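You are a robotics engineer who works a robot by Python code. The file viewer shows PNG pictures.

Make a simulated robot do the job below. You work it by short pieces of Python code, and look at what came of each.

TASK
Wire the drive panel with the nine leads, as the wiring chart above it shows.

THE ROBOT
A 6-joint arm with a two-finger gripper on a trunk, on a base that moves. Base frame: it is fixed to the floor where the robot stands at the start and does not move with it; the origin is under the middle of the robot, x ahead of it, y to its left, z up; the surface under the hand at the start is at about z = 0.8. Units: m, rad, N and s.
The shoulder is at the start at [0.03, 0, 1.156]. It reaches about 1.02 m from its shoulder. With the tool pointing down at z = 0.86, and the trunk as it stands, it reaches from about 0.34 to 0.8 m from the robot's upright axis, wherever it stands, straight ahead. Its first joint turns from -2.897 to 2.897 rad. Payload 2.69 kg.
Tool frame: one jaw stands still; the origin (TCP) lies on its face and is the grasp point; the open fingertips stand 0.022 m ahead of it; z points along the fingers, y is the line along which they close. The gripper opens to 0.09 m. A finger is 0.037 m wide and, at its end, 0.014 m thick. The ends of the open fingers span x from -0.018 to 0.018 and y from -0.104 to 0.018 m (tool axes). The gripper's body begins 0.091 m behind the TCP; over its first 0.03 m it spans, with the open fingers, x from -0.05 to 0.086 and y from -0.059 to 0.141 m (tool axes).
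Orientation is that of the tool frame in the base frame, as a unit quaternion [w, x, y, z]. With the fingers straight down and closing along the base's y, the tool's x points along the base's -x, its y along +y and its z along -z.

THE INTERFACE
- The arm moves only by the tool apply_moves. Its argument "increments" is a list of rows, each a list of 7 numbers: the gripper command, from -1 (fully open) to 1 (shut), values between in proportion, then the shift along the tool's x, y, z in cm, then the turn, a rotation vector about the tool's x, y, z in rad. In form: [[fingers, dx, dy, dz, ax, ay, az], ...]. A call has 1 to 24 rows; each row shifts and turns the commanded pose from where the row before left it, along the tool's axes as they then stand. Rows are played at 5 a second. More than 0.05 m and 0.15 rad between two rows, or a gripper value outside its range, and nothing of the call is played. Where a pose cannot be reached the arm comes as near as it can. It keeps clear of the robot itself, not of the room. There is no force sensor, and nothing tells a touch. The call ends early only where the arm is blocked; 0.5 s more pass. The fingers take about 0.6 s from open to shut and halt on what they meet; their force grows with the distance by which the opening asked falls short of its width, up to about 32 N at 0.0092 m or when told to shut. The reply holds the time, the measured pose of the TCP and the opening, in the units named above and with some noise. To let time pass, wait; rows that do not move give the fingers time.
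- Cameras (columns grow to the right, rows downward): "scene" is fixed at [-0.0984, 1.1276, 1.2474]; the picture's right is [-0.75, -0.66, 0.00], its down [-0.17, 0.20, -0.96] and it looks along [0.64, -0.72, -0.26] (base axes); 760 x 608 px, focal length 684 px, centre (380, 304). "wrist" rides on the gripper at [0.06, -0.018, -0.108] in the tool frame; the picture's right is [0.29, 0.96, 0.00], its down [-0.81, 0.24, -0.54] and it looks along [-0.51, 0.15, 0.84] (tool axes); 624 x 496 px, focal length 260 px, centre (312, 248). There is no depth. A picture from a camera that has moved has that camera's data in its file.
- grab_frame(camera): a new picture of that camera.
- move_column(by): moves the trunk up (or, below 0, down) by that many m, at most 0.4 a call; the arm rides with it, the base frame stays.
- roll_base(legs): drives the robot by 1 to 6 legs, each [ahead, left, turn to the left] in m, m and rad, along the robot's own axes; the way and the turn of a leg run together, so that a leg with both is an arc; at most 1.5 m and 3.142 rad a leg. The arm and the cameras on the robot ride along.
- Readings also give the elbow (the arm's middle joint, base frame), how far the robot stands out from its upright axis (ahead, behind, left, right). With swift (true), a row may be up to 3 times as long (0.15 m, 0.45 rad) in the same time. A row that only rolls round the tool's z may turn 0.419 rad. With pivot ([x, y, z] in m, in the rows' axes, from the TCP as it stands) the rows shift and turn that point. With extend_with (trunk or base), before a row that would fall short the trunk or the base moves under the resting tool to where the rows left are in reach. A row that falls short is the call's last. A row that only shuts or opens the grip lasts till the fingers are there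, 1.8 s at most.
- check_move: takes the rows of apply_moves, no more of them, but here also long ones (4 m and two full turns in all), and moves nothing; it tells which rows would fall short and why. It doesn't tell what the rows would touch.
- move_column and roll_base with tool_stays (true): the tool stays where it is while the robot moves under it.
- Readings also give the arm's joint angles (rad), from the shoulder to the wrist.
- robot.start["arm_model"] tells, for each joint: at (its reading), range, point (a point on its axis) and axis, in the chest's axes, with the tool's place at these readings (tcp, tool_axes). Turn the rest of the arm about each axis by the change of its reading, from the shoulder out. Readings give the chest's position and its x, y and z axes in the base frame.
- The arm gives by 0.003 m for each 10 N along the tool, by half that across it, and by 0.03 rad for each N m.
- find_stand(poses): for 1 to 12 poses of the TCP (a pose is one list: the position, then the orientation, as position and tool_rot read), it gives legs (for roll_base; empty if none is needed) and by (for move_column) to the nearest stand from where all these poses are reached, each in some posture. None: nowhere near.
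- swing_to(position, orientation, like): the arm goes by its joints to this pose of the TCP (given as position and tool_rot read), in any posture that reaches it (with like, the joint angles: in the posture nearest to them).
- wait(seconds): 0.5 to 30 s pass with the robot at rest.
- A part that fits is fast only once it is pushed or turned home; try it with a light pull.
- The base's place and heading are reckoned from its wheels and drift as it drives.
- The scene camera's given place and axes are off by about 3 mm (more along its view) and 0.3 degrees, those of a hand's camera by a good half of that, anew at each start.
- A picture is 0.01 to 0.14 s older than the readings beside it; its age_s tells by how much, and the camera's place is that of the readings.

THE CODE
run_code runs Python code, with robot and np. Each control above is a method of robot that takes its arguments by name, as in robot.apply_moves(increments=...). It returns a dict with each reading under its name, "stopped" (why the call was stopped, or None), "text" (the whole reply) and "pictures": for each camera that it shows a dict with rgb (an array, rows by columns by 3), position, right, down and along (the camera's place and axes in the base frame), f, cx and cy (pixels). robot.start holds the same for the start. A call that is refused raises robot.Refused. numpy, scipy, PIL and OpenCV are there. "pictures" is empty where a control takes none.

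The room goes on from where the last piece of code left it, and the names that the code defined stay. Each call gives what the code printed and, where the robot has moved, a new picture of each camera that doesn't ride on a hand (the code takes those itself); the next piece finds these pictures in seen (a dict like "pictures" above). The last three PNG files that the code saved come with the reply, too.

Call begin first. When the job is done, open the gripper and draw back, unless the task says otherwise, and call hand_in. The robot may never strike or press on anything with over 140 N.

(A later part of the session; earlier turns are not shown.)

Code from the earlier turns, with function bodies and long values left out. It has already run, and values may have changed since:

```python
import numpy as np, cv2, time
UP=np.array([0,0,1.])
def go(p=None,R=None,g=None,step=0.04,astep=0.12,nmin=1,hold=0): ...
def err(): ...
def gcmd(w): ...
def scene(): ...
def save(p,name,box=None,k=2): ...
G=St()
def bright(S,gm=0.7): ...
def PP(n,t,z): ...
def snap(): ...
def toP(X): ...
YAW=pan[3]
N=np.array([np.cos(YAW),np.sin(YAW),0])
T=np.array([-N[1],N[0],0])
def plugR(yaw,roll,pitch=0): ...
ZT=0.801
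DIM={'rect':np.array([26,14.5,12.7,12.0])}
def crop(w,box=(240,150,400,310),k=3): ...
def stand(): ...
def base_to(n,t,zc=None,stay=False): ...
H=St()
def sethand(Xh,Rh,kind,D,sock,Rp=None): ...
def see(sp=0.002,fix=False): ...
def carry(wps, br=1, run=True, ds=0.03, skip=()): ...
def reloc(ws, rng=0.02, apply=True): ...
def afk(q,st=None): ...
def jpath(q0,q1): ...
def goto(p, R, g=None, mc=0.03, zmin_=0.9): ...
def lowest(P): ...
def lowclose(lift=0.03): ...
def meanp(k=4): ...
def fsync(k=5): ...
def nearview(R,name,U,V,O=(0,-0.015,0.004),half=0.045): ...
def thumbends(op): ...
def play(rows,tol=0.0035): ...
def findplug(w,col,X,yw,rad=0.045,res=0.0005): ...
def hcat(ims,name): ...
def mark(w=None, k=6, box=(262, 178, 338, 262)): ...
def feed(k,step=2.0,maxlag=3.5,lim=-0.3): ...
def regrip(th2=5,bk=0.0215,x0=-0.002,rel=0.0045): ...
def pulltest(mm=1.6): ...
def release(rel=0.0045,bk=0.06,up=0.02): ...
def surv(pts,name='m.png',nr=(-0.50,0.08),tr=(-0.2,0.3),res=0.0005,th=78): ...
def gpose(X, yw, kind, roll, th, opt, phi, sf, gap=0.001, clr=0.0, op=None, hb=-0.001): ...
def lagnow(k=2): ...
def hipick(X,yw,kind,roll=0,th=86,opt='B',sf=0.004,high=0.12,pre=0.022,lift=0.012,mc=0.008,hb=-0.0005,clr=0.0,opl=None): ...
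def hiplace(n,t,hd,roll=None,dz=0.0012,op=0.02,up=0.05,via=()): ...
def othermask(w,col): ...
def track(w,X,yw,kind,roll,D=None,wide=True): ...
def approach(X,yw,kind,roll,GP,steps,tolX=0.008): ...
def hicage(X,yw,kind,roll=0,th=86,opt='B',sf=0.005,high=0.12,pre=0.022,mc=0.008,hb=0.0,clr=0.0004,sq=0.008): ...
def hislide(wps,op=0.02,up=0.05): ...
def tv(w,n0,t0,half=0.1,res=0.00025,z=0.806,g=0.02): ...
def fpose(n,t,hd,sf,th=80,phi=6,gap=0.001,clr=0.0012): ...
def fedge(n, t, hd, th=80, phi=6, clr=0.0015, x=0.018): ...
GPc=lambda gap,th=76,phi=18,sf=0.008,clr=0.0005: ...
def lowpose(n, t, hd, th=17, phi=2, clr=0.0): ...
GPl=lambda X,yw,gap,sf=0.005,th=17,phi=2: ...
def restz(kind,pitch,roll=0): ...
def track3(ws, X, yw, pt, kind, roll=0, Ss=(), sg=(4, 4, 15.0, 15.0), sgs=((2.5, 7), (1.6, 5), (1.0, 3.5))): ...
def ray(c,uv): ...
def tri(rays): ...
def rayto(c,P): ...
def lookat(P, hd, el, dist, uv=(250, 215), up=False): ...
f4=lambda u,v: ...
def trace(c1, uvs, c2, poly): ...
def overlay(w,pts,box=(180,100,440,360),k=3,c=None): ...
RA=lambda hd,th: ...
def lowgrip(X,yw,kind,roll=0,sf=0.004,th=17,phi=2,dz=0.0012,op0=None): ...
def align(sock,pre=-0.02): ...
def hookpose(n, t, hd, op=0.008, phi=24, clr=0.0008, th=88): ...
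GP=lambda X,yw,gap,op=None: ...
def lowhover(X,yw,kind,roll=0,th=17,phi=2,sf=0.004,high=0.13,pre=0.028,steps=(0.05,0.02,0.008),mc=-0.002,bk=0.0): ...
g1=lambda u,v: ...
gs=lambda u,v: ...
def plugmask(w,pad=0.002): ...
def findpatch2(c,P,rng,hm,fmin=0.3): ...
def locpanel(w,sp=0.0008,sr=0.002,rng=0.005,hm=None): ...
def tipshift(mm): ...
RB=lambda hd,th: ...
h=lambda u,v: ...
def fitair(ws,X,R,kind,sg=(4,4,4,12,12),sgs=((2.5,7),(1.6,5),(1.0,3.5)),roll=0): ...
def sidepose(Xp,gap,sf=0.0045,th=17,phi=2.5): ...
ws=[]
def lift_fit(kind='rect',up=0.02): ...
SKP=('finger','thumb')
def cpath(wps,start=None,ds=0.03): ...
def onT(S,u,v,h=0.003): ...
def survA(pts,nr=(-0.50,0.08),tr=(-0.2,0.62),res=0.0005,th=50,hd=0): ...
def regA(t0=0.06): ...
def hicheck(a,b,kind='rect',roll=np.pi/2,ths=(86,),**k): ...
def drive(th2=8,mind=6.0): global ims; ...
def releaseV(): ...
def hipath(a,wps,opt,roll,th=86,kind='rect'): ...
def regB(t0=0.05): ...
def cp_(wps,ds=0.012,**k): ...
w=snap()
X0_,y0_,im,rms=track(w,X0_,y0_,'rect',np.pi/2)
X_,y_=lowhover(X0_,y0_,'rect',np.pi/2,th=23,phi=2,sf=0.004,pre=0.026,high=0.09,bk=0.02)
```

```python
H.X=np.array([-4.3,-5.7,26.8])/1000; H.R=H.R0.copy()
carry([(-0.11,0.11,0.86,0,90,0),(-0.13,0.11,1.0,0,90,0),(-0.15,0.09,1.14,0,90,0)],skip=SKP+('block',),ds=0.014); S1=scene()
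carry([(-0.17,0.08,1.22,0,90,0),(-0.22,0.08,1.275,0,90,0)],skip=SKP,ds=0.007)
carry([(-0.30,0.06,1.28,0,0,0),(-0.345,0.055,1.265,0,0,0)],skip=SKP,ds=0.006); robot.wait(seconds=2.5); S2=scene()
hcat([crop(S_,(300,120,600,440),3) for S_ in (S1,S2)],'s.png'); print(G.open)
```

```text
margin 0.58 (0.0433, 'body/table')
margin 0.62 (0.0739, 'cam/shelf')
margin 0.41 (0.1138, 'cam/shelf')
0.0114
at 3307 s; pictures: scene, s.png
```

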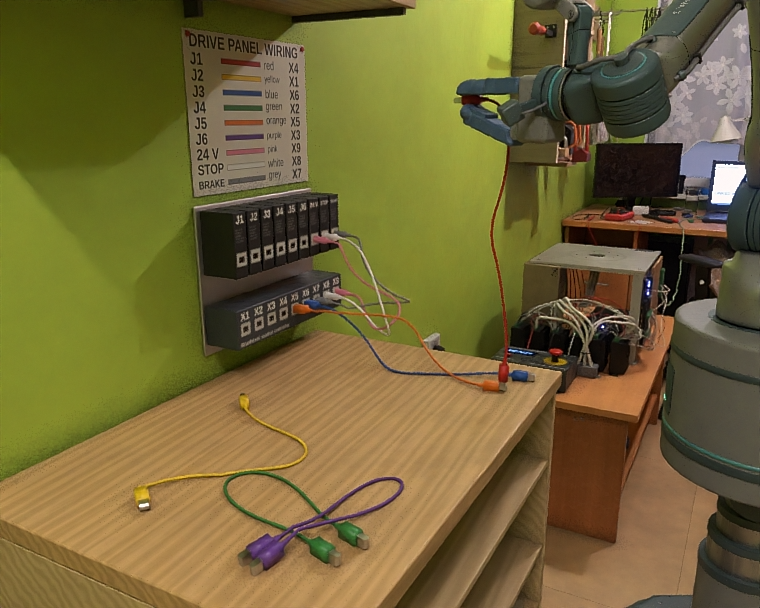

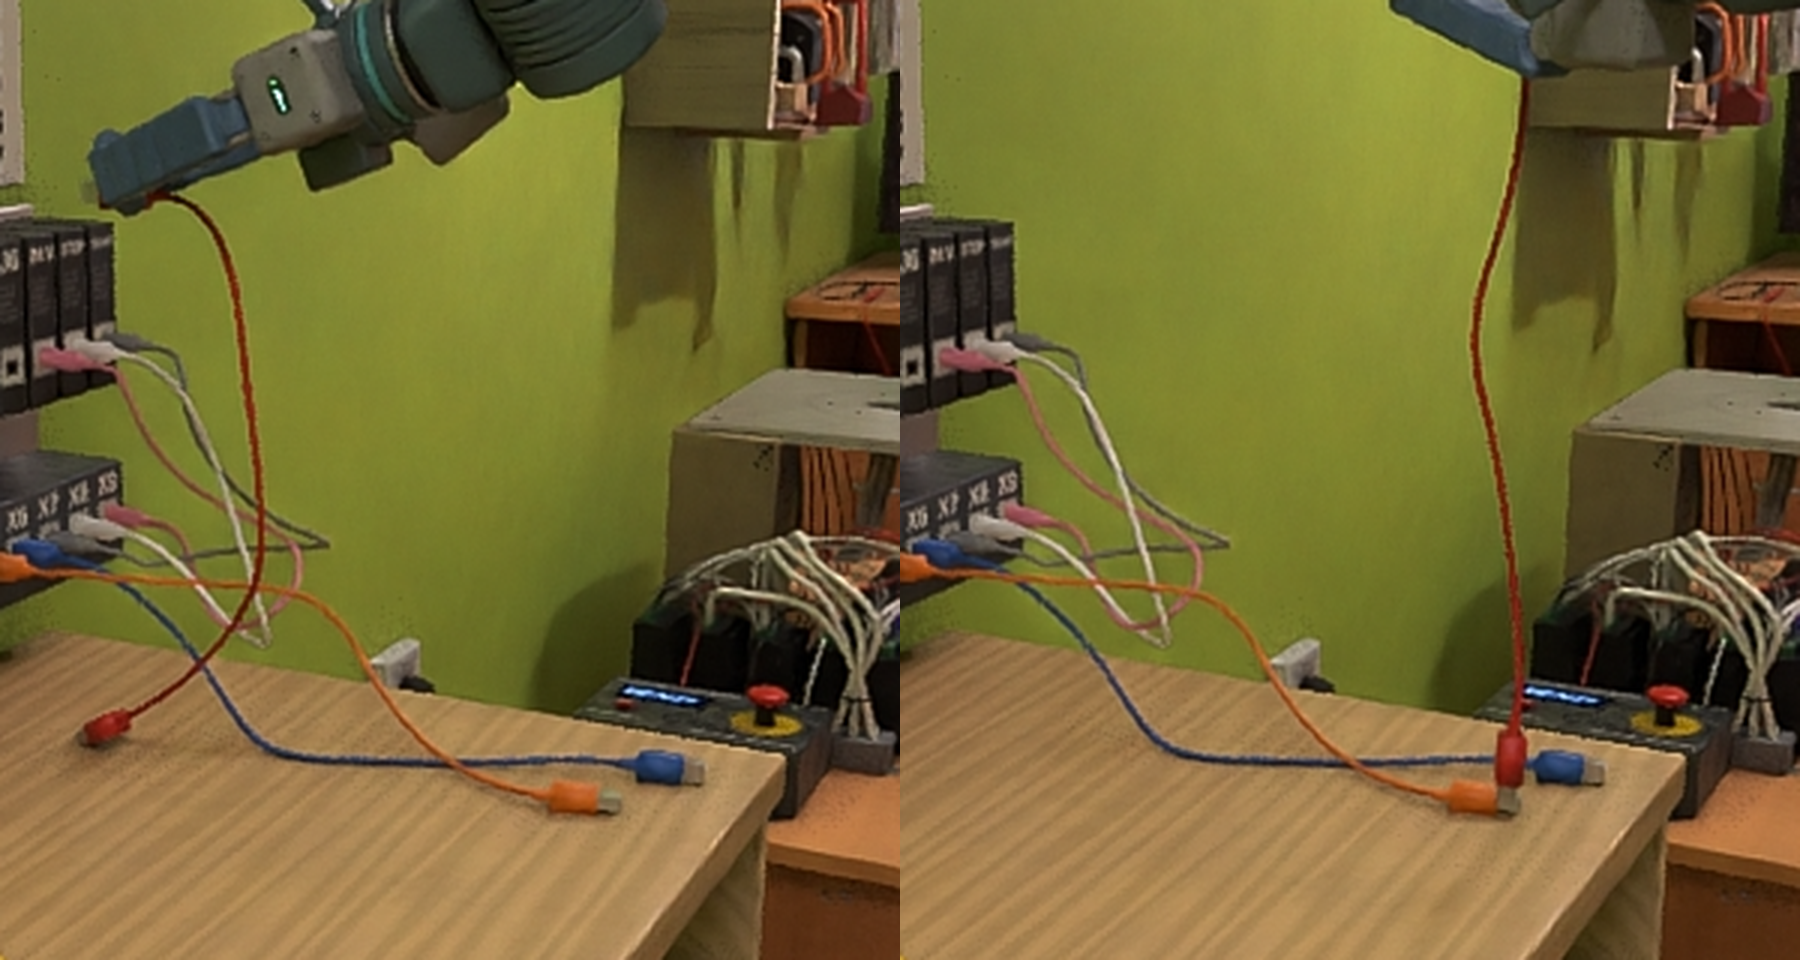

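```python
carry([(-0.345,0.055,1.232,0,0,0),(-0.31,0.055,1.222,0,0,0),(-0.25,0.05,1.195,0,0,0)],skip=SKP,ds=0.006); S1=scene()
carry([(-0.17,0.045,1.12,0,0,0),(-0.12,0.04,1.04,0,0,0)],skip=SKP,ds=0.01); S2=scene(); w1=snap()
carry([(-0.07,0.04,0.95,0,0,0)],skip=SKP,ds=0.01); w2=snap(); reloc([w1,w2])
hcat([crop(S_,(300,200,600,440),3) for S_ in (S1,S2)],'s.png')
sethand(H.X,H.R,'rect',DIM['rect'],'X4',plugR(YAW,0)); H.Wd=0.0127
print(see(0.004,True)); align('X4')
```

```text
margin 0.44 (0.1625, 'block/shelf')
margin 0.57 (0.1416, 'block/shelf')
margin 0.65 (0.0849, 'wrist/table')
drift mm [-0.6  0. ] mrad -0.8 [17, 14] [ 0.1 -0.4  0.1  0.8 -0.  -0.1 -0.1  0.4 -0.3 -1.  -0.2 -0. ]
tip [-61.8   5.5  55.8] lag [-3.9  1.4 -0.2] rot [0. 0. 4.] k 14 rms 0.08 open 0.0114
tip [-18.8   0.2  -0.2] lag [-3.8  0.9 -0.4] rot [-1. -1.  3.] k 9 rms 0.13 open 0.0114
3 tip [-8.3  0.1  0.6] lag [-4.3  1.5 -0.1] rot [-0. -1.  3.] k 7 rms 0.11 open 0.0114
1 tip [-4.   0.1 -0.3] lag [-3.9  1.7 -0.5] rot [-0. -1.  3.] k 7 rms 0.13 open 0.0114
at 3325 s; pictures: scene, s.png, w.png
```

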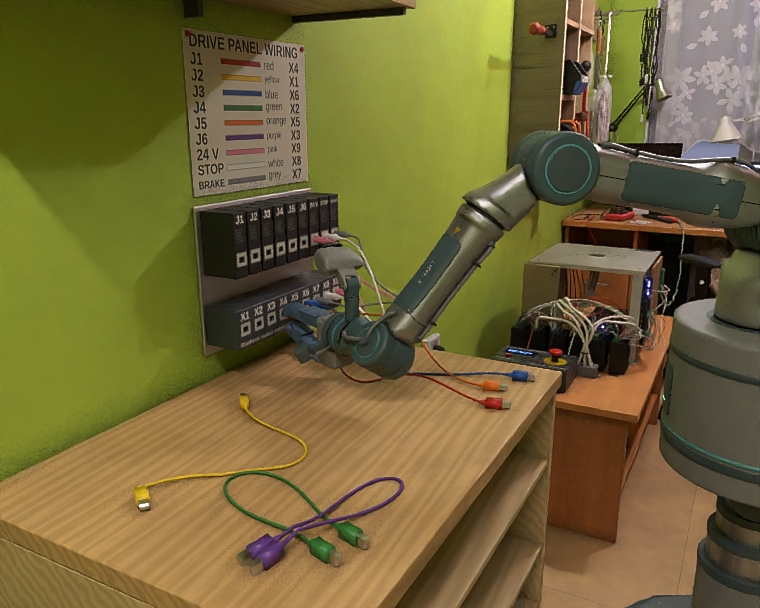

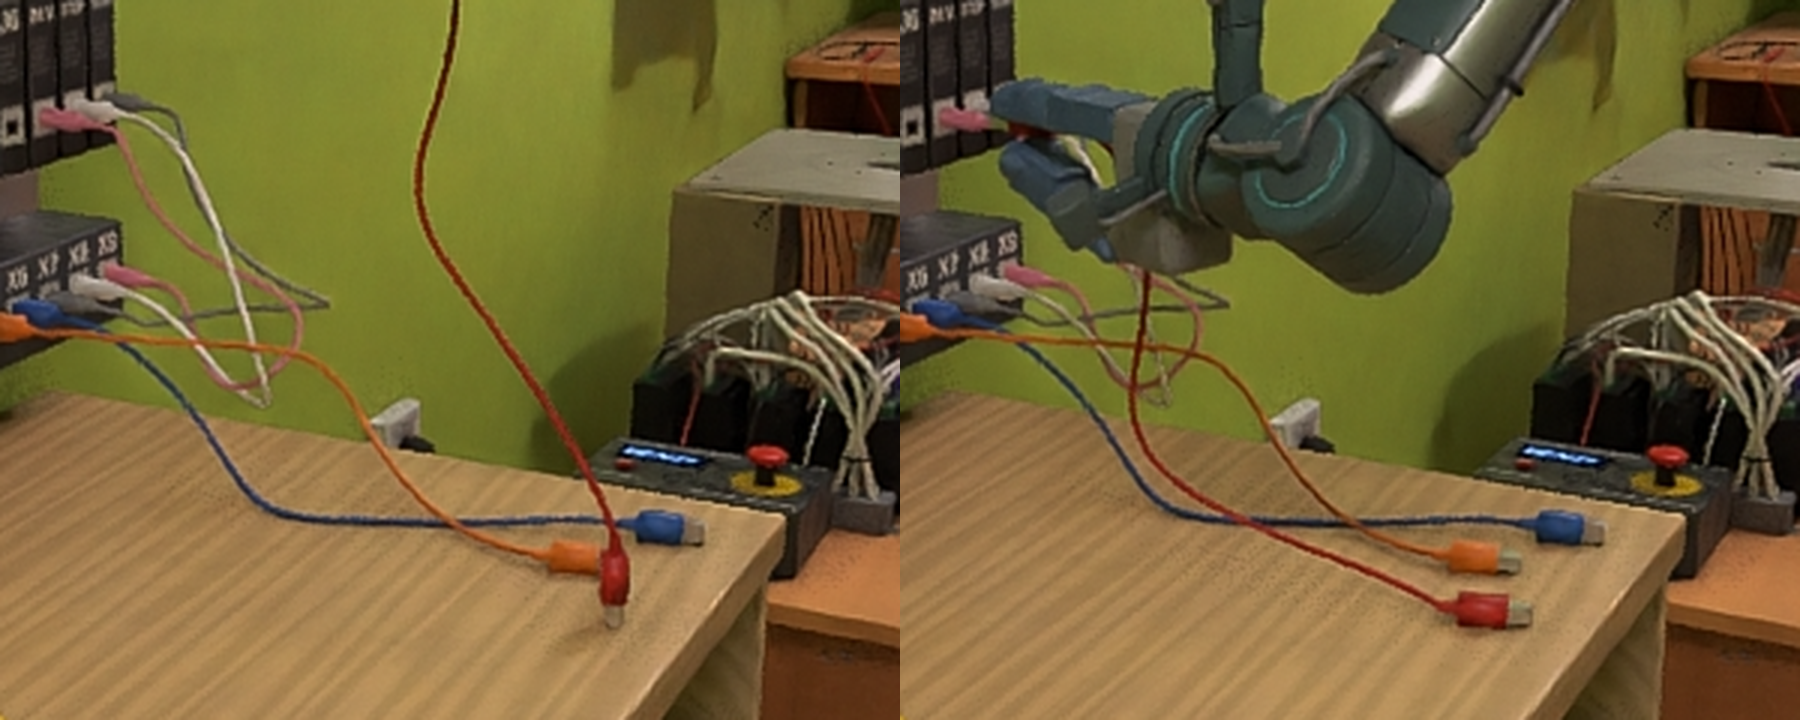

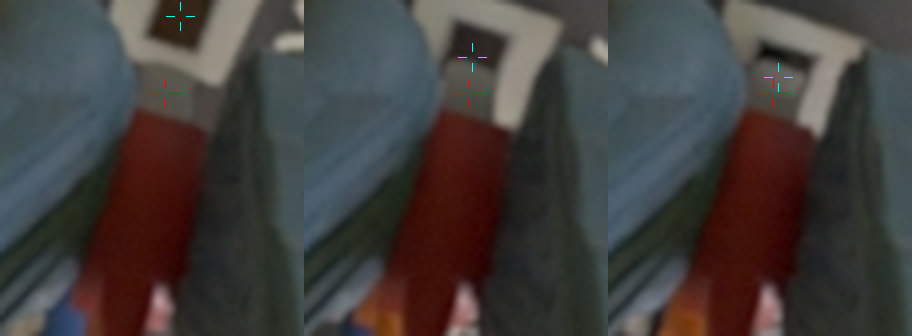

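```python
ok=drive(); print(ok)
```

```text
tip [-1.8 -0.9 -0. ] lag [-3.6  0.6 -0.3] rot [-1. -1.  3.] k 7 rms 0.13 open 0.0114 dlag [ 0.2 -1.1  0.3] corner -10.4
tip [-0.5 -0.2 -0.1] lag [-4.4  1.3 -0.4] rot [-2. -0.  3.] k 7 rms 0.12 open 0.0114 dlag [-0.5 -0.4  0.2] corner -9.2
tip [0.9 0.1 0.7] lag [-5.1  1.6  0.4] rot [-2. -2.  4.] k 7 rms 0.16 open 0.0114 dlag [-1.2 -0.1  0.9] corner -7.8
tip [2.8 0.3 0.8] lag [-5.1  1.9  0.4] rot [-2. -4.  2.] k 11 rms 0.09 open 0.0114 dlag [-1.2  0.2  0.9] corner -5.8
tip [5.  0.3 0.8] lag [-4.9  1.8  0.4] rot [-2. -4.  3.] k 11 rms 0.14 open 0.0114 dlag [-1.   0.2  0.9] corner -3.6
tip [6.  0.3 0.8] lag [-5.9  1.9  0.4] rot [-2. -4.  1.] k 11 rms 0.09 open 0.0114 dlag [-2.   0.2  1. ] corner -2.6
tip [6.5 0.3 0.8] lag [-7.4  1.9  0.4] rot [-2. -3.  1.] k 11 rms 0.13 open 0.0114 dlag [-3.5  0.2  0.9] corner -2.1
tip [9.  0.3 0.7] lag [-6.8  2.   0.4] rot [-1. -3. -0.] k 11 rms 0.06 open 0.0114 dlag [-2.9  0.3  0.9] corner 0.5
before closing tip [ 9.3 -0.2  1. ] lag [-3.7  1.3 -0.3] rot [-4. -2.  1.] k 10 rms 0.14 open 0.0164
closed 0.0126 0.0112 tip [ 9.1 -0.5  0.8] lag [-3.9  0.8 -0.5] rot [-5. -3.  4.] k 10 rms 0.13 open 0.0112 corner -4.4
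tip [ 9.1 -0.5  0.8] lag [-5.5  0.9 -0.5] rot [-5. -2.  4.] k 10 rms 0.14 open 0.0112 dlag [-1.5  0.   0. ] corner -4.4
tip [ 9.2 -0.5  0.8] lag [-6.9  0.9 -0.4] rot [-5. -1.  3.] k 10 rms 0.13 open 0.0112 dlag [-3.  0.  0.] corner -4.3
tip [10.6 -0.4  0.8] lag [-7.   1.  -0.4] rot [-5. -0.  2.] k 10 rms 0.16 open 0.0112 dlag [-3.   0.1  0. ] corner -2.9
tip [10.9 -0.4  0.8] lag [-8.2  0.9 -0.5] rot [-6. -0.  3.] k 10 rms 0.14 open 0.0112 dlag [-4.2  0.1  0. ] corner -2.5
tip [11.7 -0.4  0.8] lag [-8.9  1.  -0.5] rot [-6.  0.  1.] k 10 rms 0.13 open 0.0112 dlag [-4.9  0.1  0. ] corner -1.7
tip [11.9 -0.5  0.7] lag [-10.2   1.   -0.6] rot [-6. -2.  1.] k 10 rms 0.13 open 0.0112 dlag [-6.2  0.1 -0.1] corner -1.5
tip [11.9 -0.5  0.5] lag [-11.7   1.   -0.8] rot [-7. -2.  0.] k 10 rms 0.13 open 0.0112 dlag [-7.7  0.1 -0.3] corner -1.5
True
at 3339 s; pictures: scene, w.png
```

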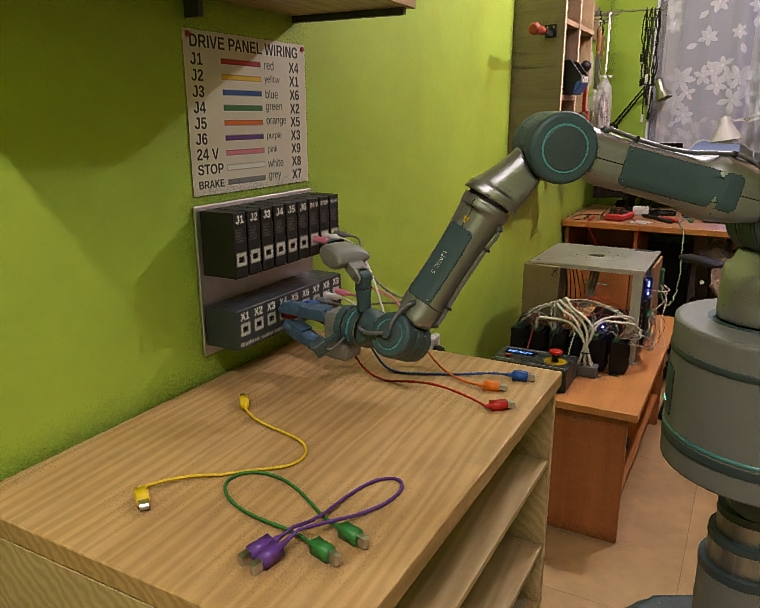

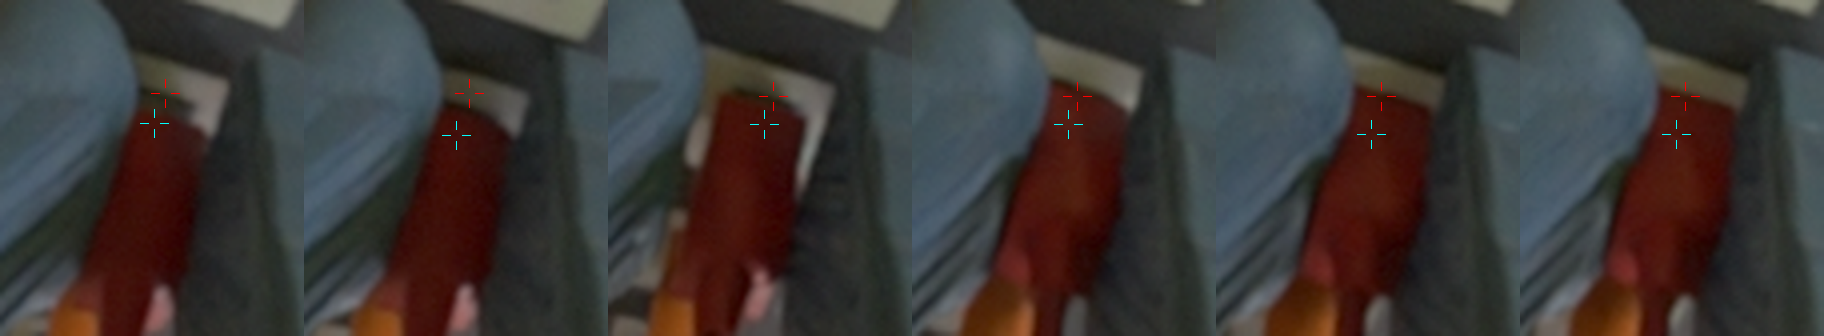

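```python
d=pulltest(); print(d)
if d<0.6:
    releaseV(); fsync(); go(G.cp+T*0.04+UP*0.03-N*0.02,step=0.015); go(G.cp+UP*0.10-N*0.04,step=0.02)
    goto(PP(-0.30,0.1,1.1),RA(0,40),g=-1); base_to(-0.79,0.0,1.08); print(stand(),toP(G.cp))
    WS=survA(((-0.33,0.50,0.97),(-0.36,0.36,0.97),(-0.15,0.42,1.0),(-0.30,0.2,1.0)),tr=(-0.05,0.62))
```

```text
home 11.9, unloaded 12.0, pulled 11.9 dlag [ 1.6 -0.  -0.4]
again home 11.9
-0.016692818230527706
{'X8': 'white', 'J8': 'white', 'X7': 'grey', 'J9': 'grey', 'X9': 'pink', 'J7': 'pink', 'X6': 'blue', 'X5': 'orange', 'X4': 'red'} [-0.0639  0.0996  0.9123]
resync [-3.1  1.   0.5] [-0.4  3.7 -2.6]
[-0.7928  0.0017  1.0788] [-0.2924  0.3808  1.0995]
at 3365 s; pictures: scene, w.png, m.png
```

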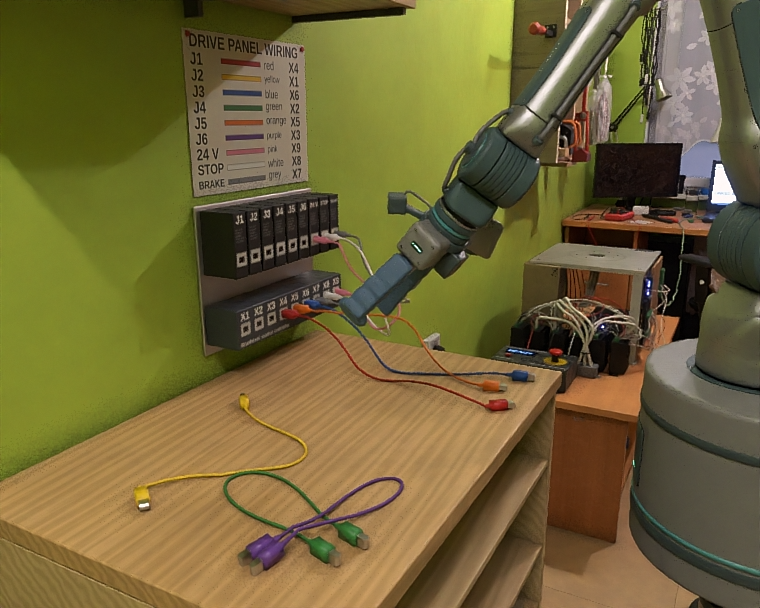

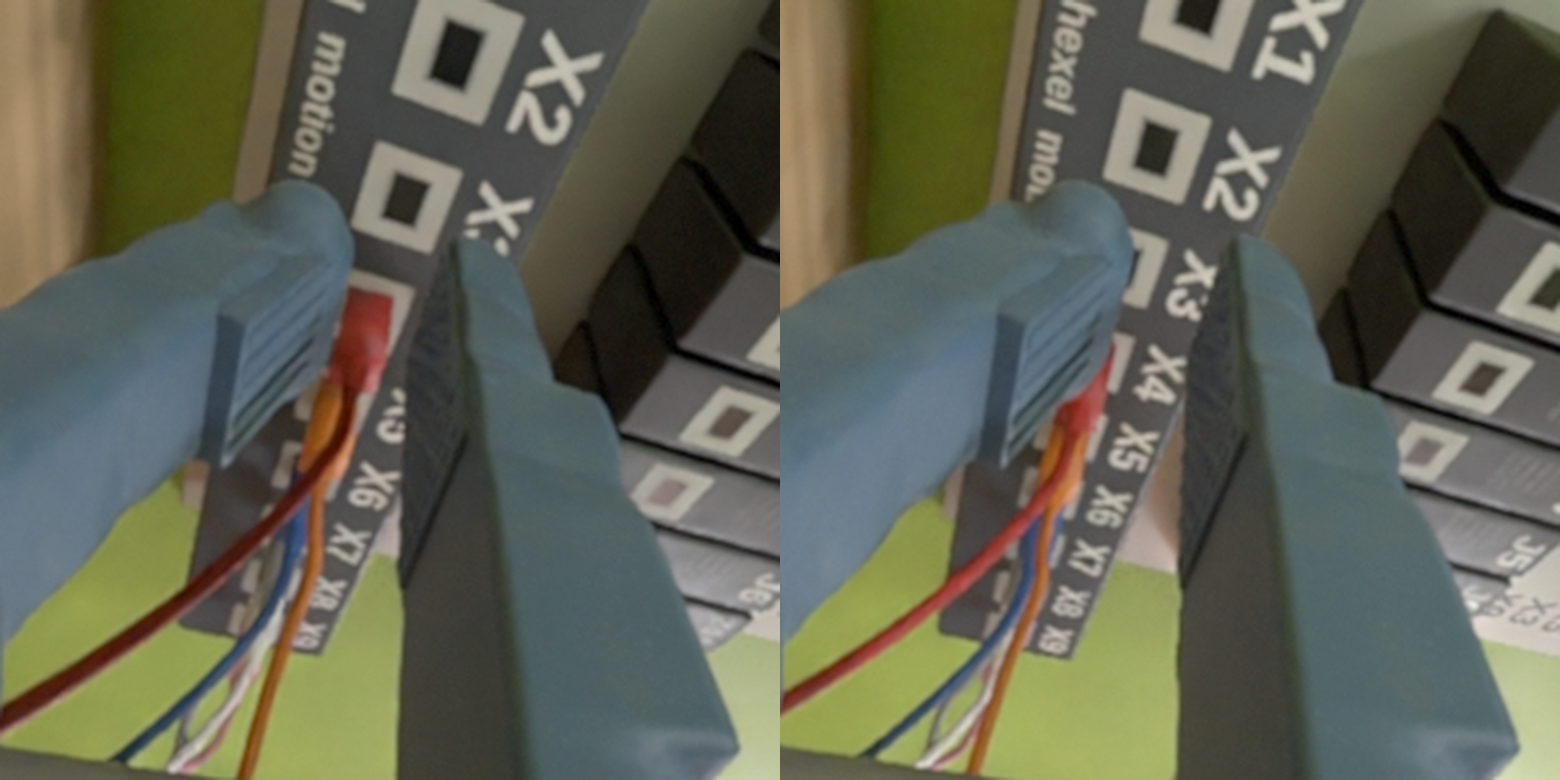

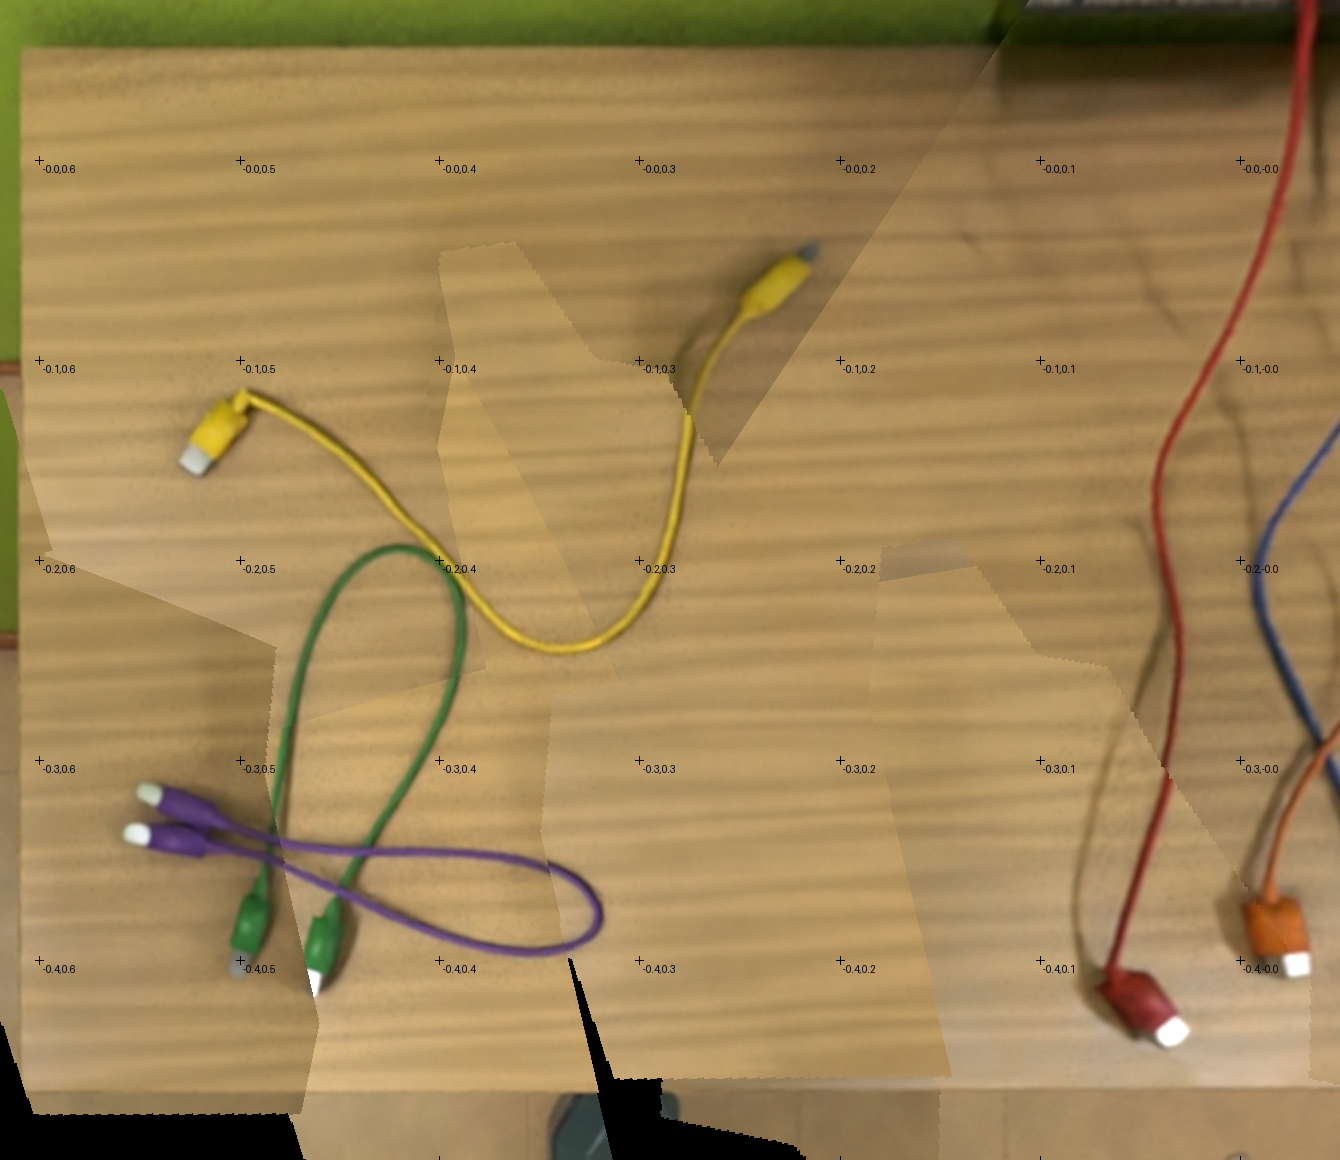

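```python
goto(PP(-0.32,0.12,1.1),RB(0,80),g=-1); base_to(-0.80,0.17,1.08); print(stand()); regB(0.12)
H.col='purple'; ws=[]
for hd,dz in ((75,0.07),(75,0.035)):
    p,R,ph=gpose(PP(-0.319,0.54,ZT+0.00725),YAW+np.radians(hd),'rect',np.pi/2,86,'B',8,0.004,0.025,0.0)
    goto(p+UP*dz,R,g=gcmd(0.06)); ws.append(snap())
hcat([crop(bright(ws[1],0.8),(150,100,450,380),2.6),tv(ws[1],-0.335,0.52,0.06,0.00016)],'w.png')
```

```text
[-0.8012  0.1697  1.0791]
Traceback (most recent call last):
  File "code398", line 1, in <module>
    goto(PP(-0.32,0.12,1.1),RB(0,80),g=-1); base_to(-0.80,0.17,1.08); print(stand()); regB(0.12)
                                                                                      ~~~~^^^^^^
  File "code383", line 4, in regB
    goto(PP(*p_),RB(hd,55),g=-1); ws.append(snap())
    ~~~~^^^^^^^^^^^^^^^^^^^^^^^^
  File "code230", line 16, in goto
    if margin(q1)<0.02: raise RuntimeError('out of reach')
                        ^^^^^^^^^^^^^^^^^^^^^^^^^^^^^^^^^^
RuntimeError: out of reach
at 3374 s; pictures: scene
```

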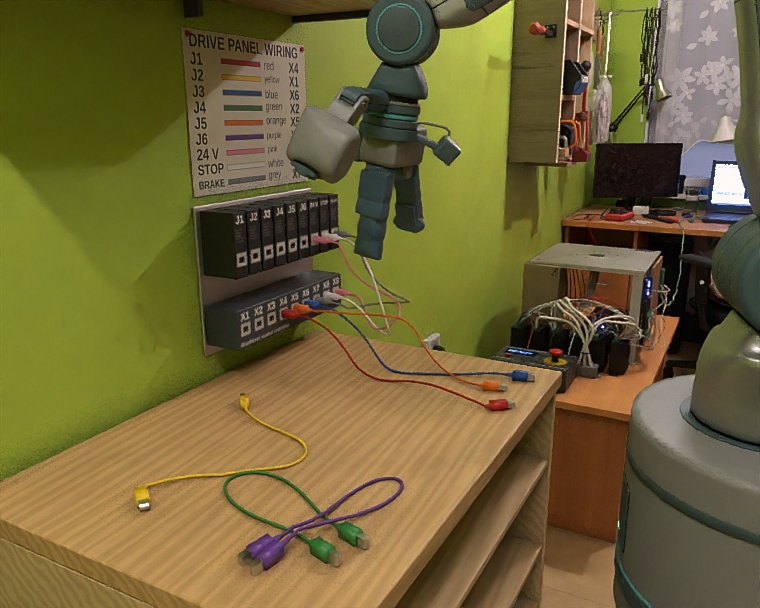

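```python
base_to(-0.8012,0.1697,0.98); print(stand()); regB(0.12)
H.col='purple'; ws=[]
for hd,dz in ((75,0.07),(75,0.035)):
    p,R,ph=gpose(PP(-0.319,0.54,ZT+0.00725),YAW+np.radians(hd),'rect',np.pi/2,86,'B',8,0.004,0.025,0.0)
    goto(p+UP*dz,R,g=gcmd(0.06)); ws.append(snap())
hcat([crop(bright(ws[1],0.8),(150,100,450,380),2.6),tv(ws[1],-0.335,0.52,0.06,0.00016)],'w.png')
```

```text
[-0.8006  0.1684  0.9798]
drift mm [-0.5  1.5] mrad -2.2 [21, 25] [-0.4 -0.   0.   0.2  0.3 -0.5  0.4  0.   0.4  1.8 -2.2  0.2]
at 3382 s; pictures: scene, w.png
```

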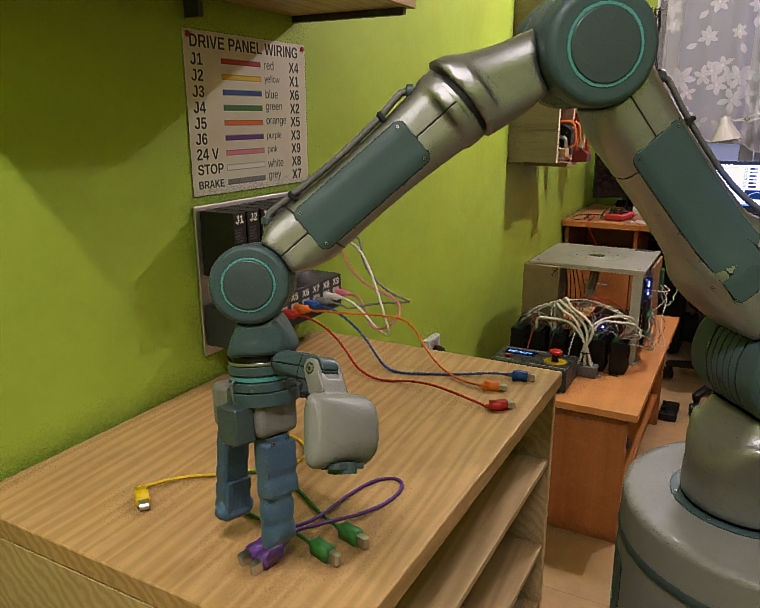

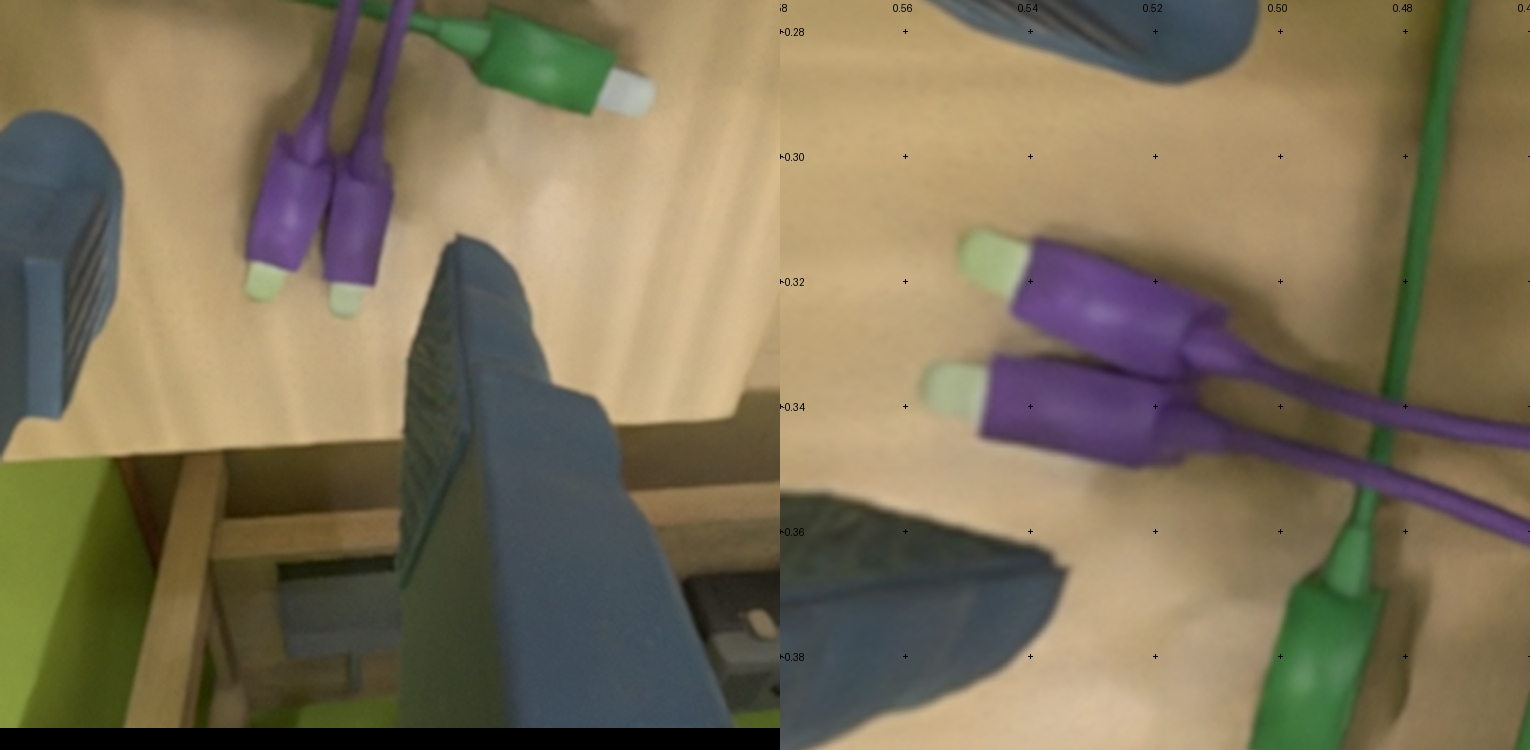

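```python
FE=lambda n,t,clr=0.0012,hd=78:fedge(n,t,hd,th=88,phi=10,clr=clr,x=0.0165)
ims=[]
def shot(): w=snap(); ims.append(crop(bright(w,0.8),(200,120,400,320),2.4)); return w
p,R=FE(-0.3265,0.549,0.025); go(p,R,g=gcmd(0.045),step=0.01); lg=lagnow(); shot()
for c_ in (0.014,0.007,0.0015):
    p,R=FE(-0.3265,0.549,c_); go(p-lg,R,step=0.004,hold=1); print(c_,err())
    if G.p[2]-G.cp[2]-lg[2]>0.0025: print('resting on something'); break
shot()
p,R=FE(-0.320,0.549); go(p-lg,R,step=0.003); shot()
p,R=FE(-0.329,0.549); go(p-lg,R,step=0.003); w=shot(); hcat(ims,'w.png')
```

```text
0.014 meas-cmd mm [ 0.3  2.1 -0.4] mrad [ 0.7  4.2 -4.7]
0.007 meas-cmd mm [0.8 1.5 3.2] mrad [ 0.7  4.2 -4.7]
resting on something
at 3388 s; pictures: scene, w.png
```

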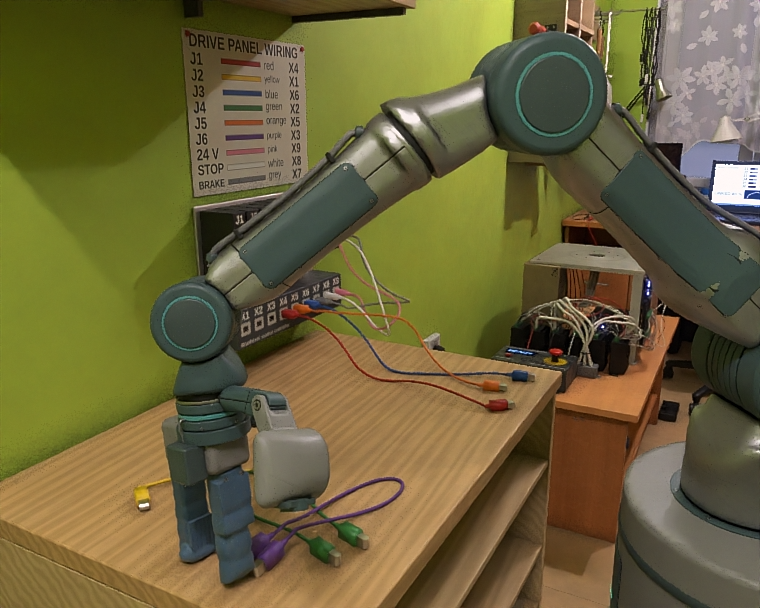

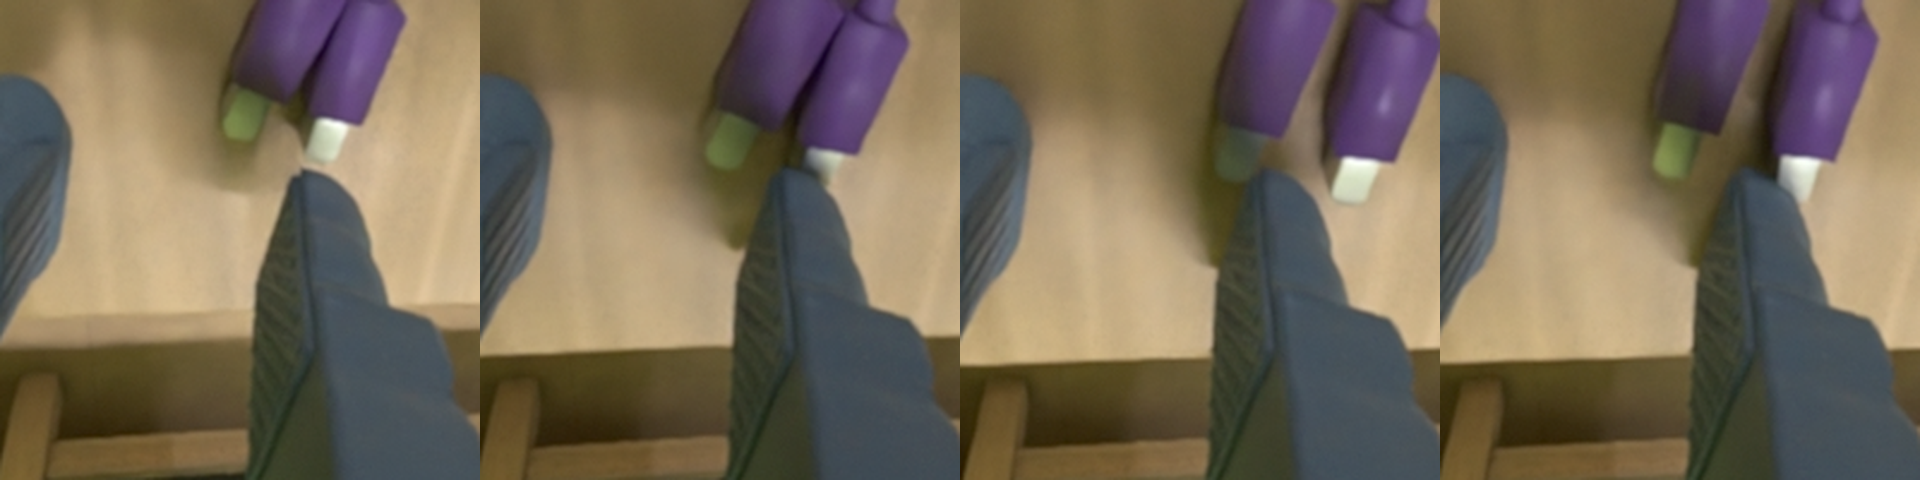

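```python
ims=[]
for n_,t_ in ((-0.334,0.547),(-0.328,0.541),(-0.329,0.528),(-0.331,0.518)):
    p,R=FE(n_,t_); go(p-lg,R,step=0.003); w=shot(); print(err())
hcat(ims,'w.png')
```

```text
meas-cmd mm [2.8 3.9 3.3] mrad [  6.1 -11.5   4.5]
meas-cmd mm [-0.   3.6  2. ] mrad [ 7.7 -7.3  7.3]
meas-cmd mm [0.6 3.9 3.1] mrad [ 6.3 -8.7  7.4]
meas-cmd mm [0.2 4.2 2.4] mrad [ 6.  -8.6  4.6]
at 3392 s; pictures: scene, w.png
```

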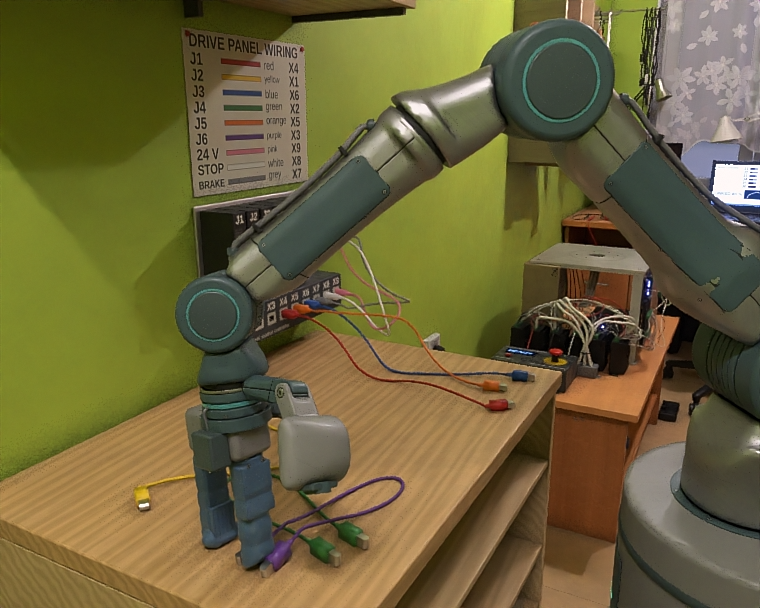

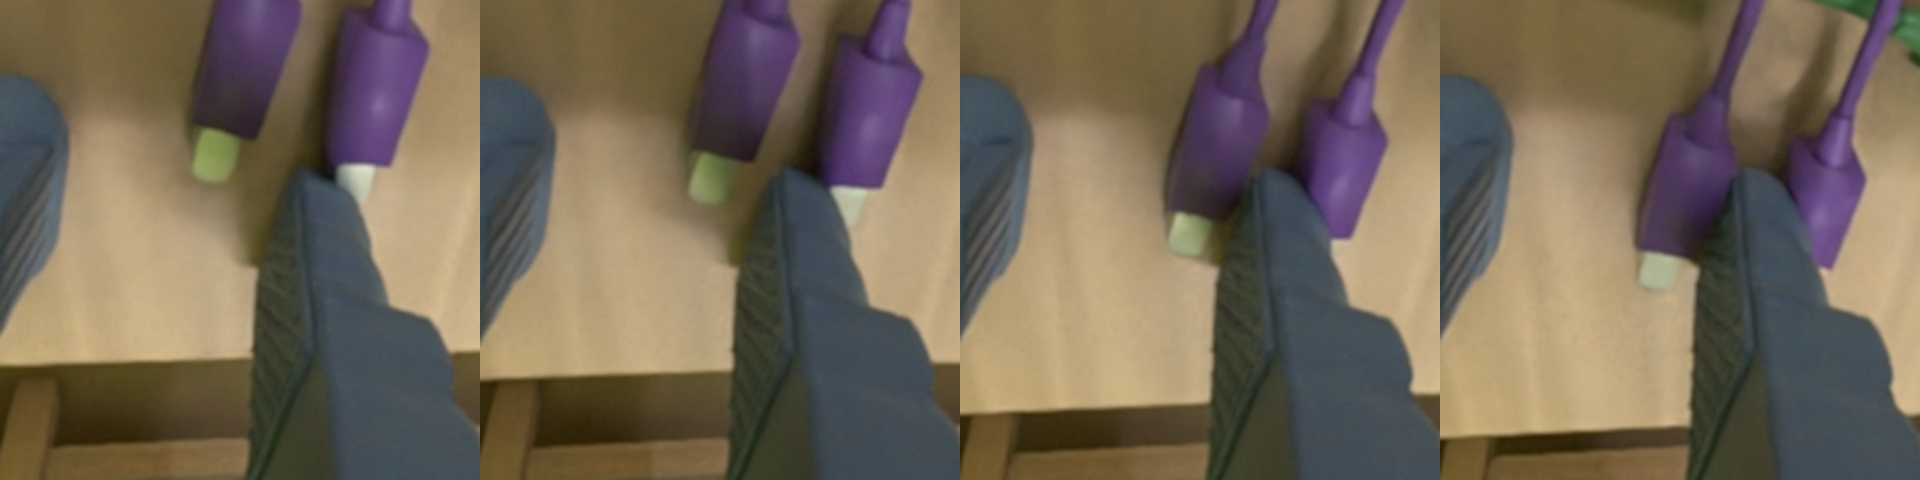

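```python
ims=[]
for n_,t_ in ((-0.333,0.510),(-0.308,0.506),(-0.312,0.507)):
    p,R=FE(n_,t_,0.0045); go(p-lg,R,step=0.004); w=shot(); print(err())
go(G.cp+UP*0.05,step=0.012,g=gcmd(0.05)); w=snap(); ims.append(tv(w,-0.325,0.52,0.06,0.00025)); hcat(ims,'w.png')
```

```text
meas-cmd mm [ 0.4  1.6 -0.2] mrad [ 1.   4.2 -1.9]
meas-cmd mm [-0.2  2.6  0.2] mrad [-0.7  5.6 -4.5]
meas-cmd mm [0.1 1.8 0.7] mrad [ 0.7  4.2 -4.7]
at 3397 s; pictures: scene, w.png
```

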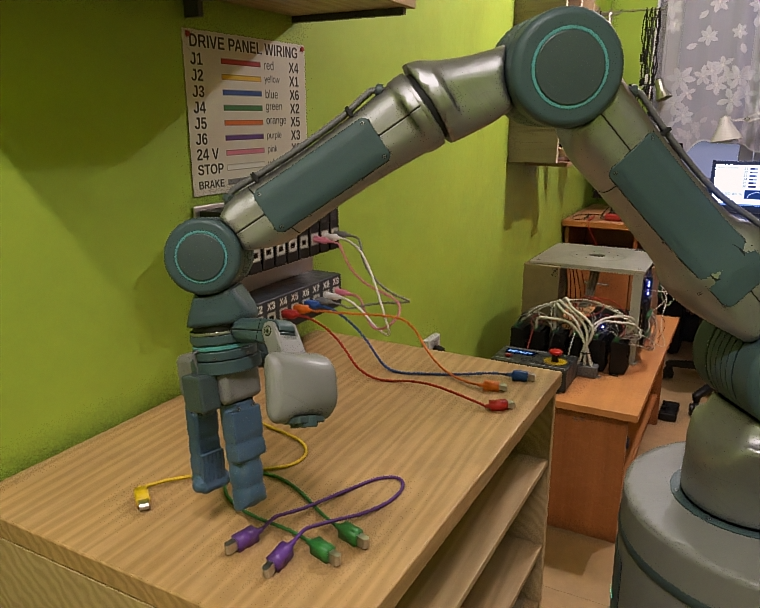

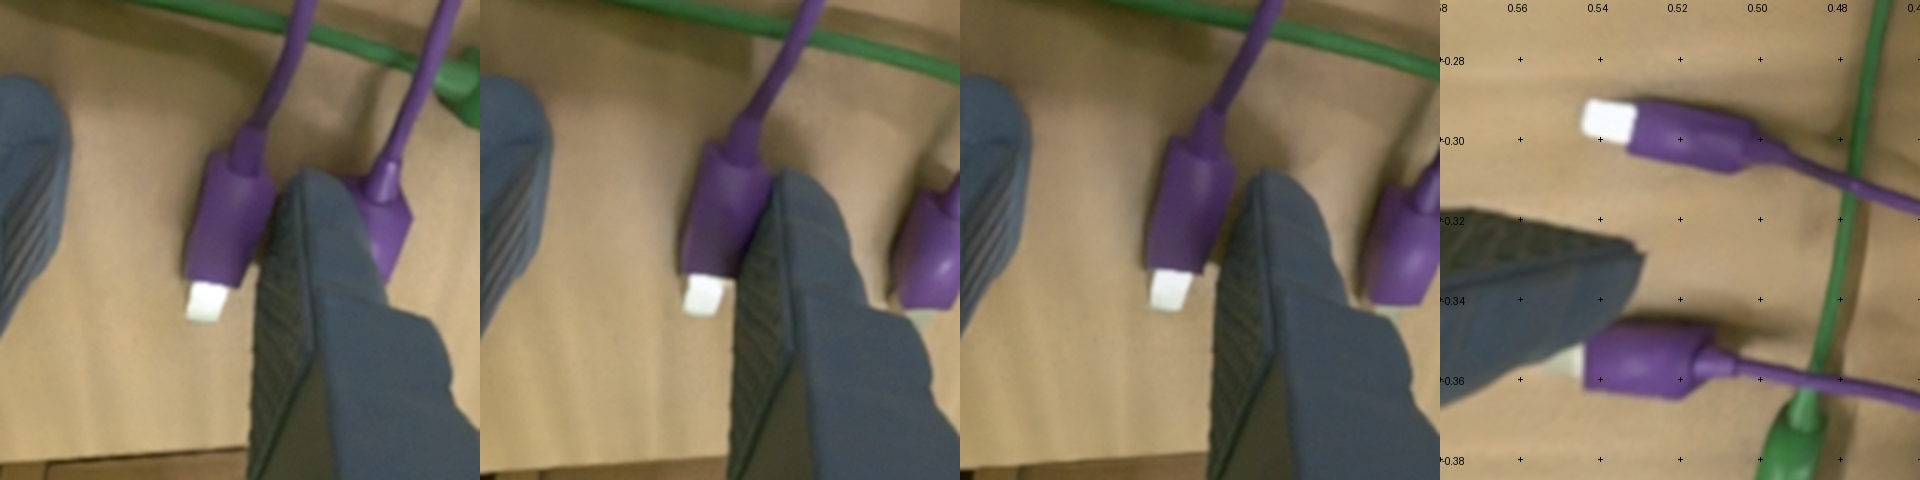

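```python
H.col='purple'
hipick(PP(-0.296,0.530,ZT+0.00725),YAW+np.radians(80),'rect',np.pi/2,th=86,opt='B',high=0.07)
P=carry([(-0.27,0.50,0.90,60,90),(-0.22,0.33,0.93,10,90),(-0.13,0.15,0.88,-15,90),(-0.11,0.115,0.82,-5,90)],skip=SKP,run=False)
```

```text
phi 14.7 margin 0.75 (0.0722, 'body/table')
0.05 [-0.2951  0.5289  0.8083] 79.1 0.25
0.022 [-0.2938  0.5289  0.8083] 78.8 0.24
at [ 0.3  2.1 -0.8] [-0.5  1.2  0.7] phi 21.4 openings [0.0146, 0.0133, 0.0127, 0.0127]
margin 0.77 (0.071, 'body/X4')
at 3408 s; pictures: scene, f.png, w.png
```

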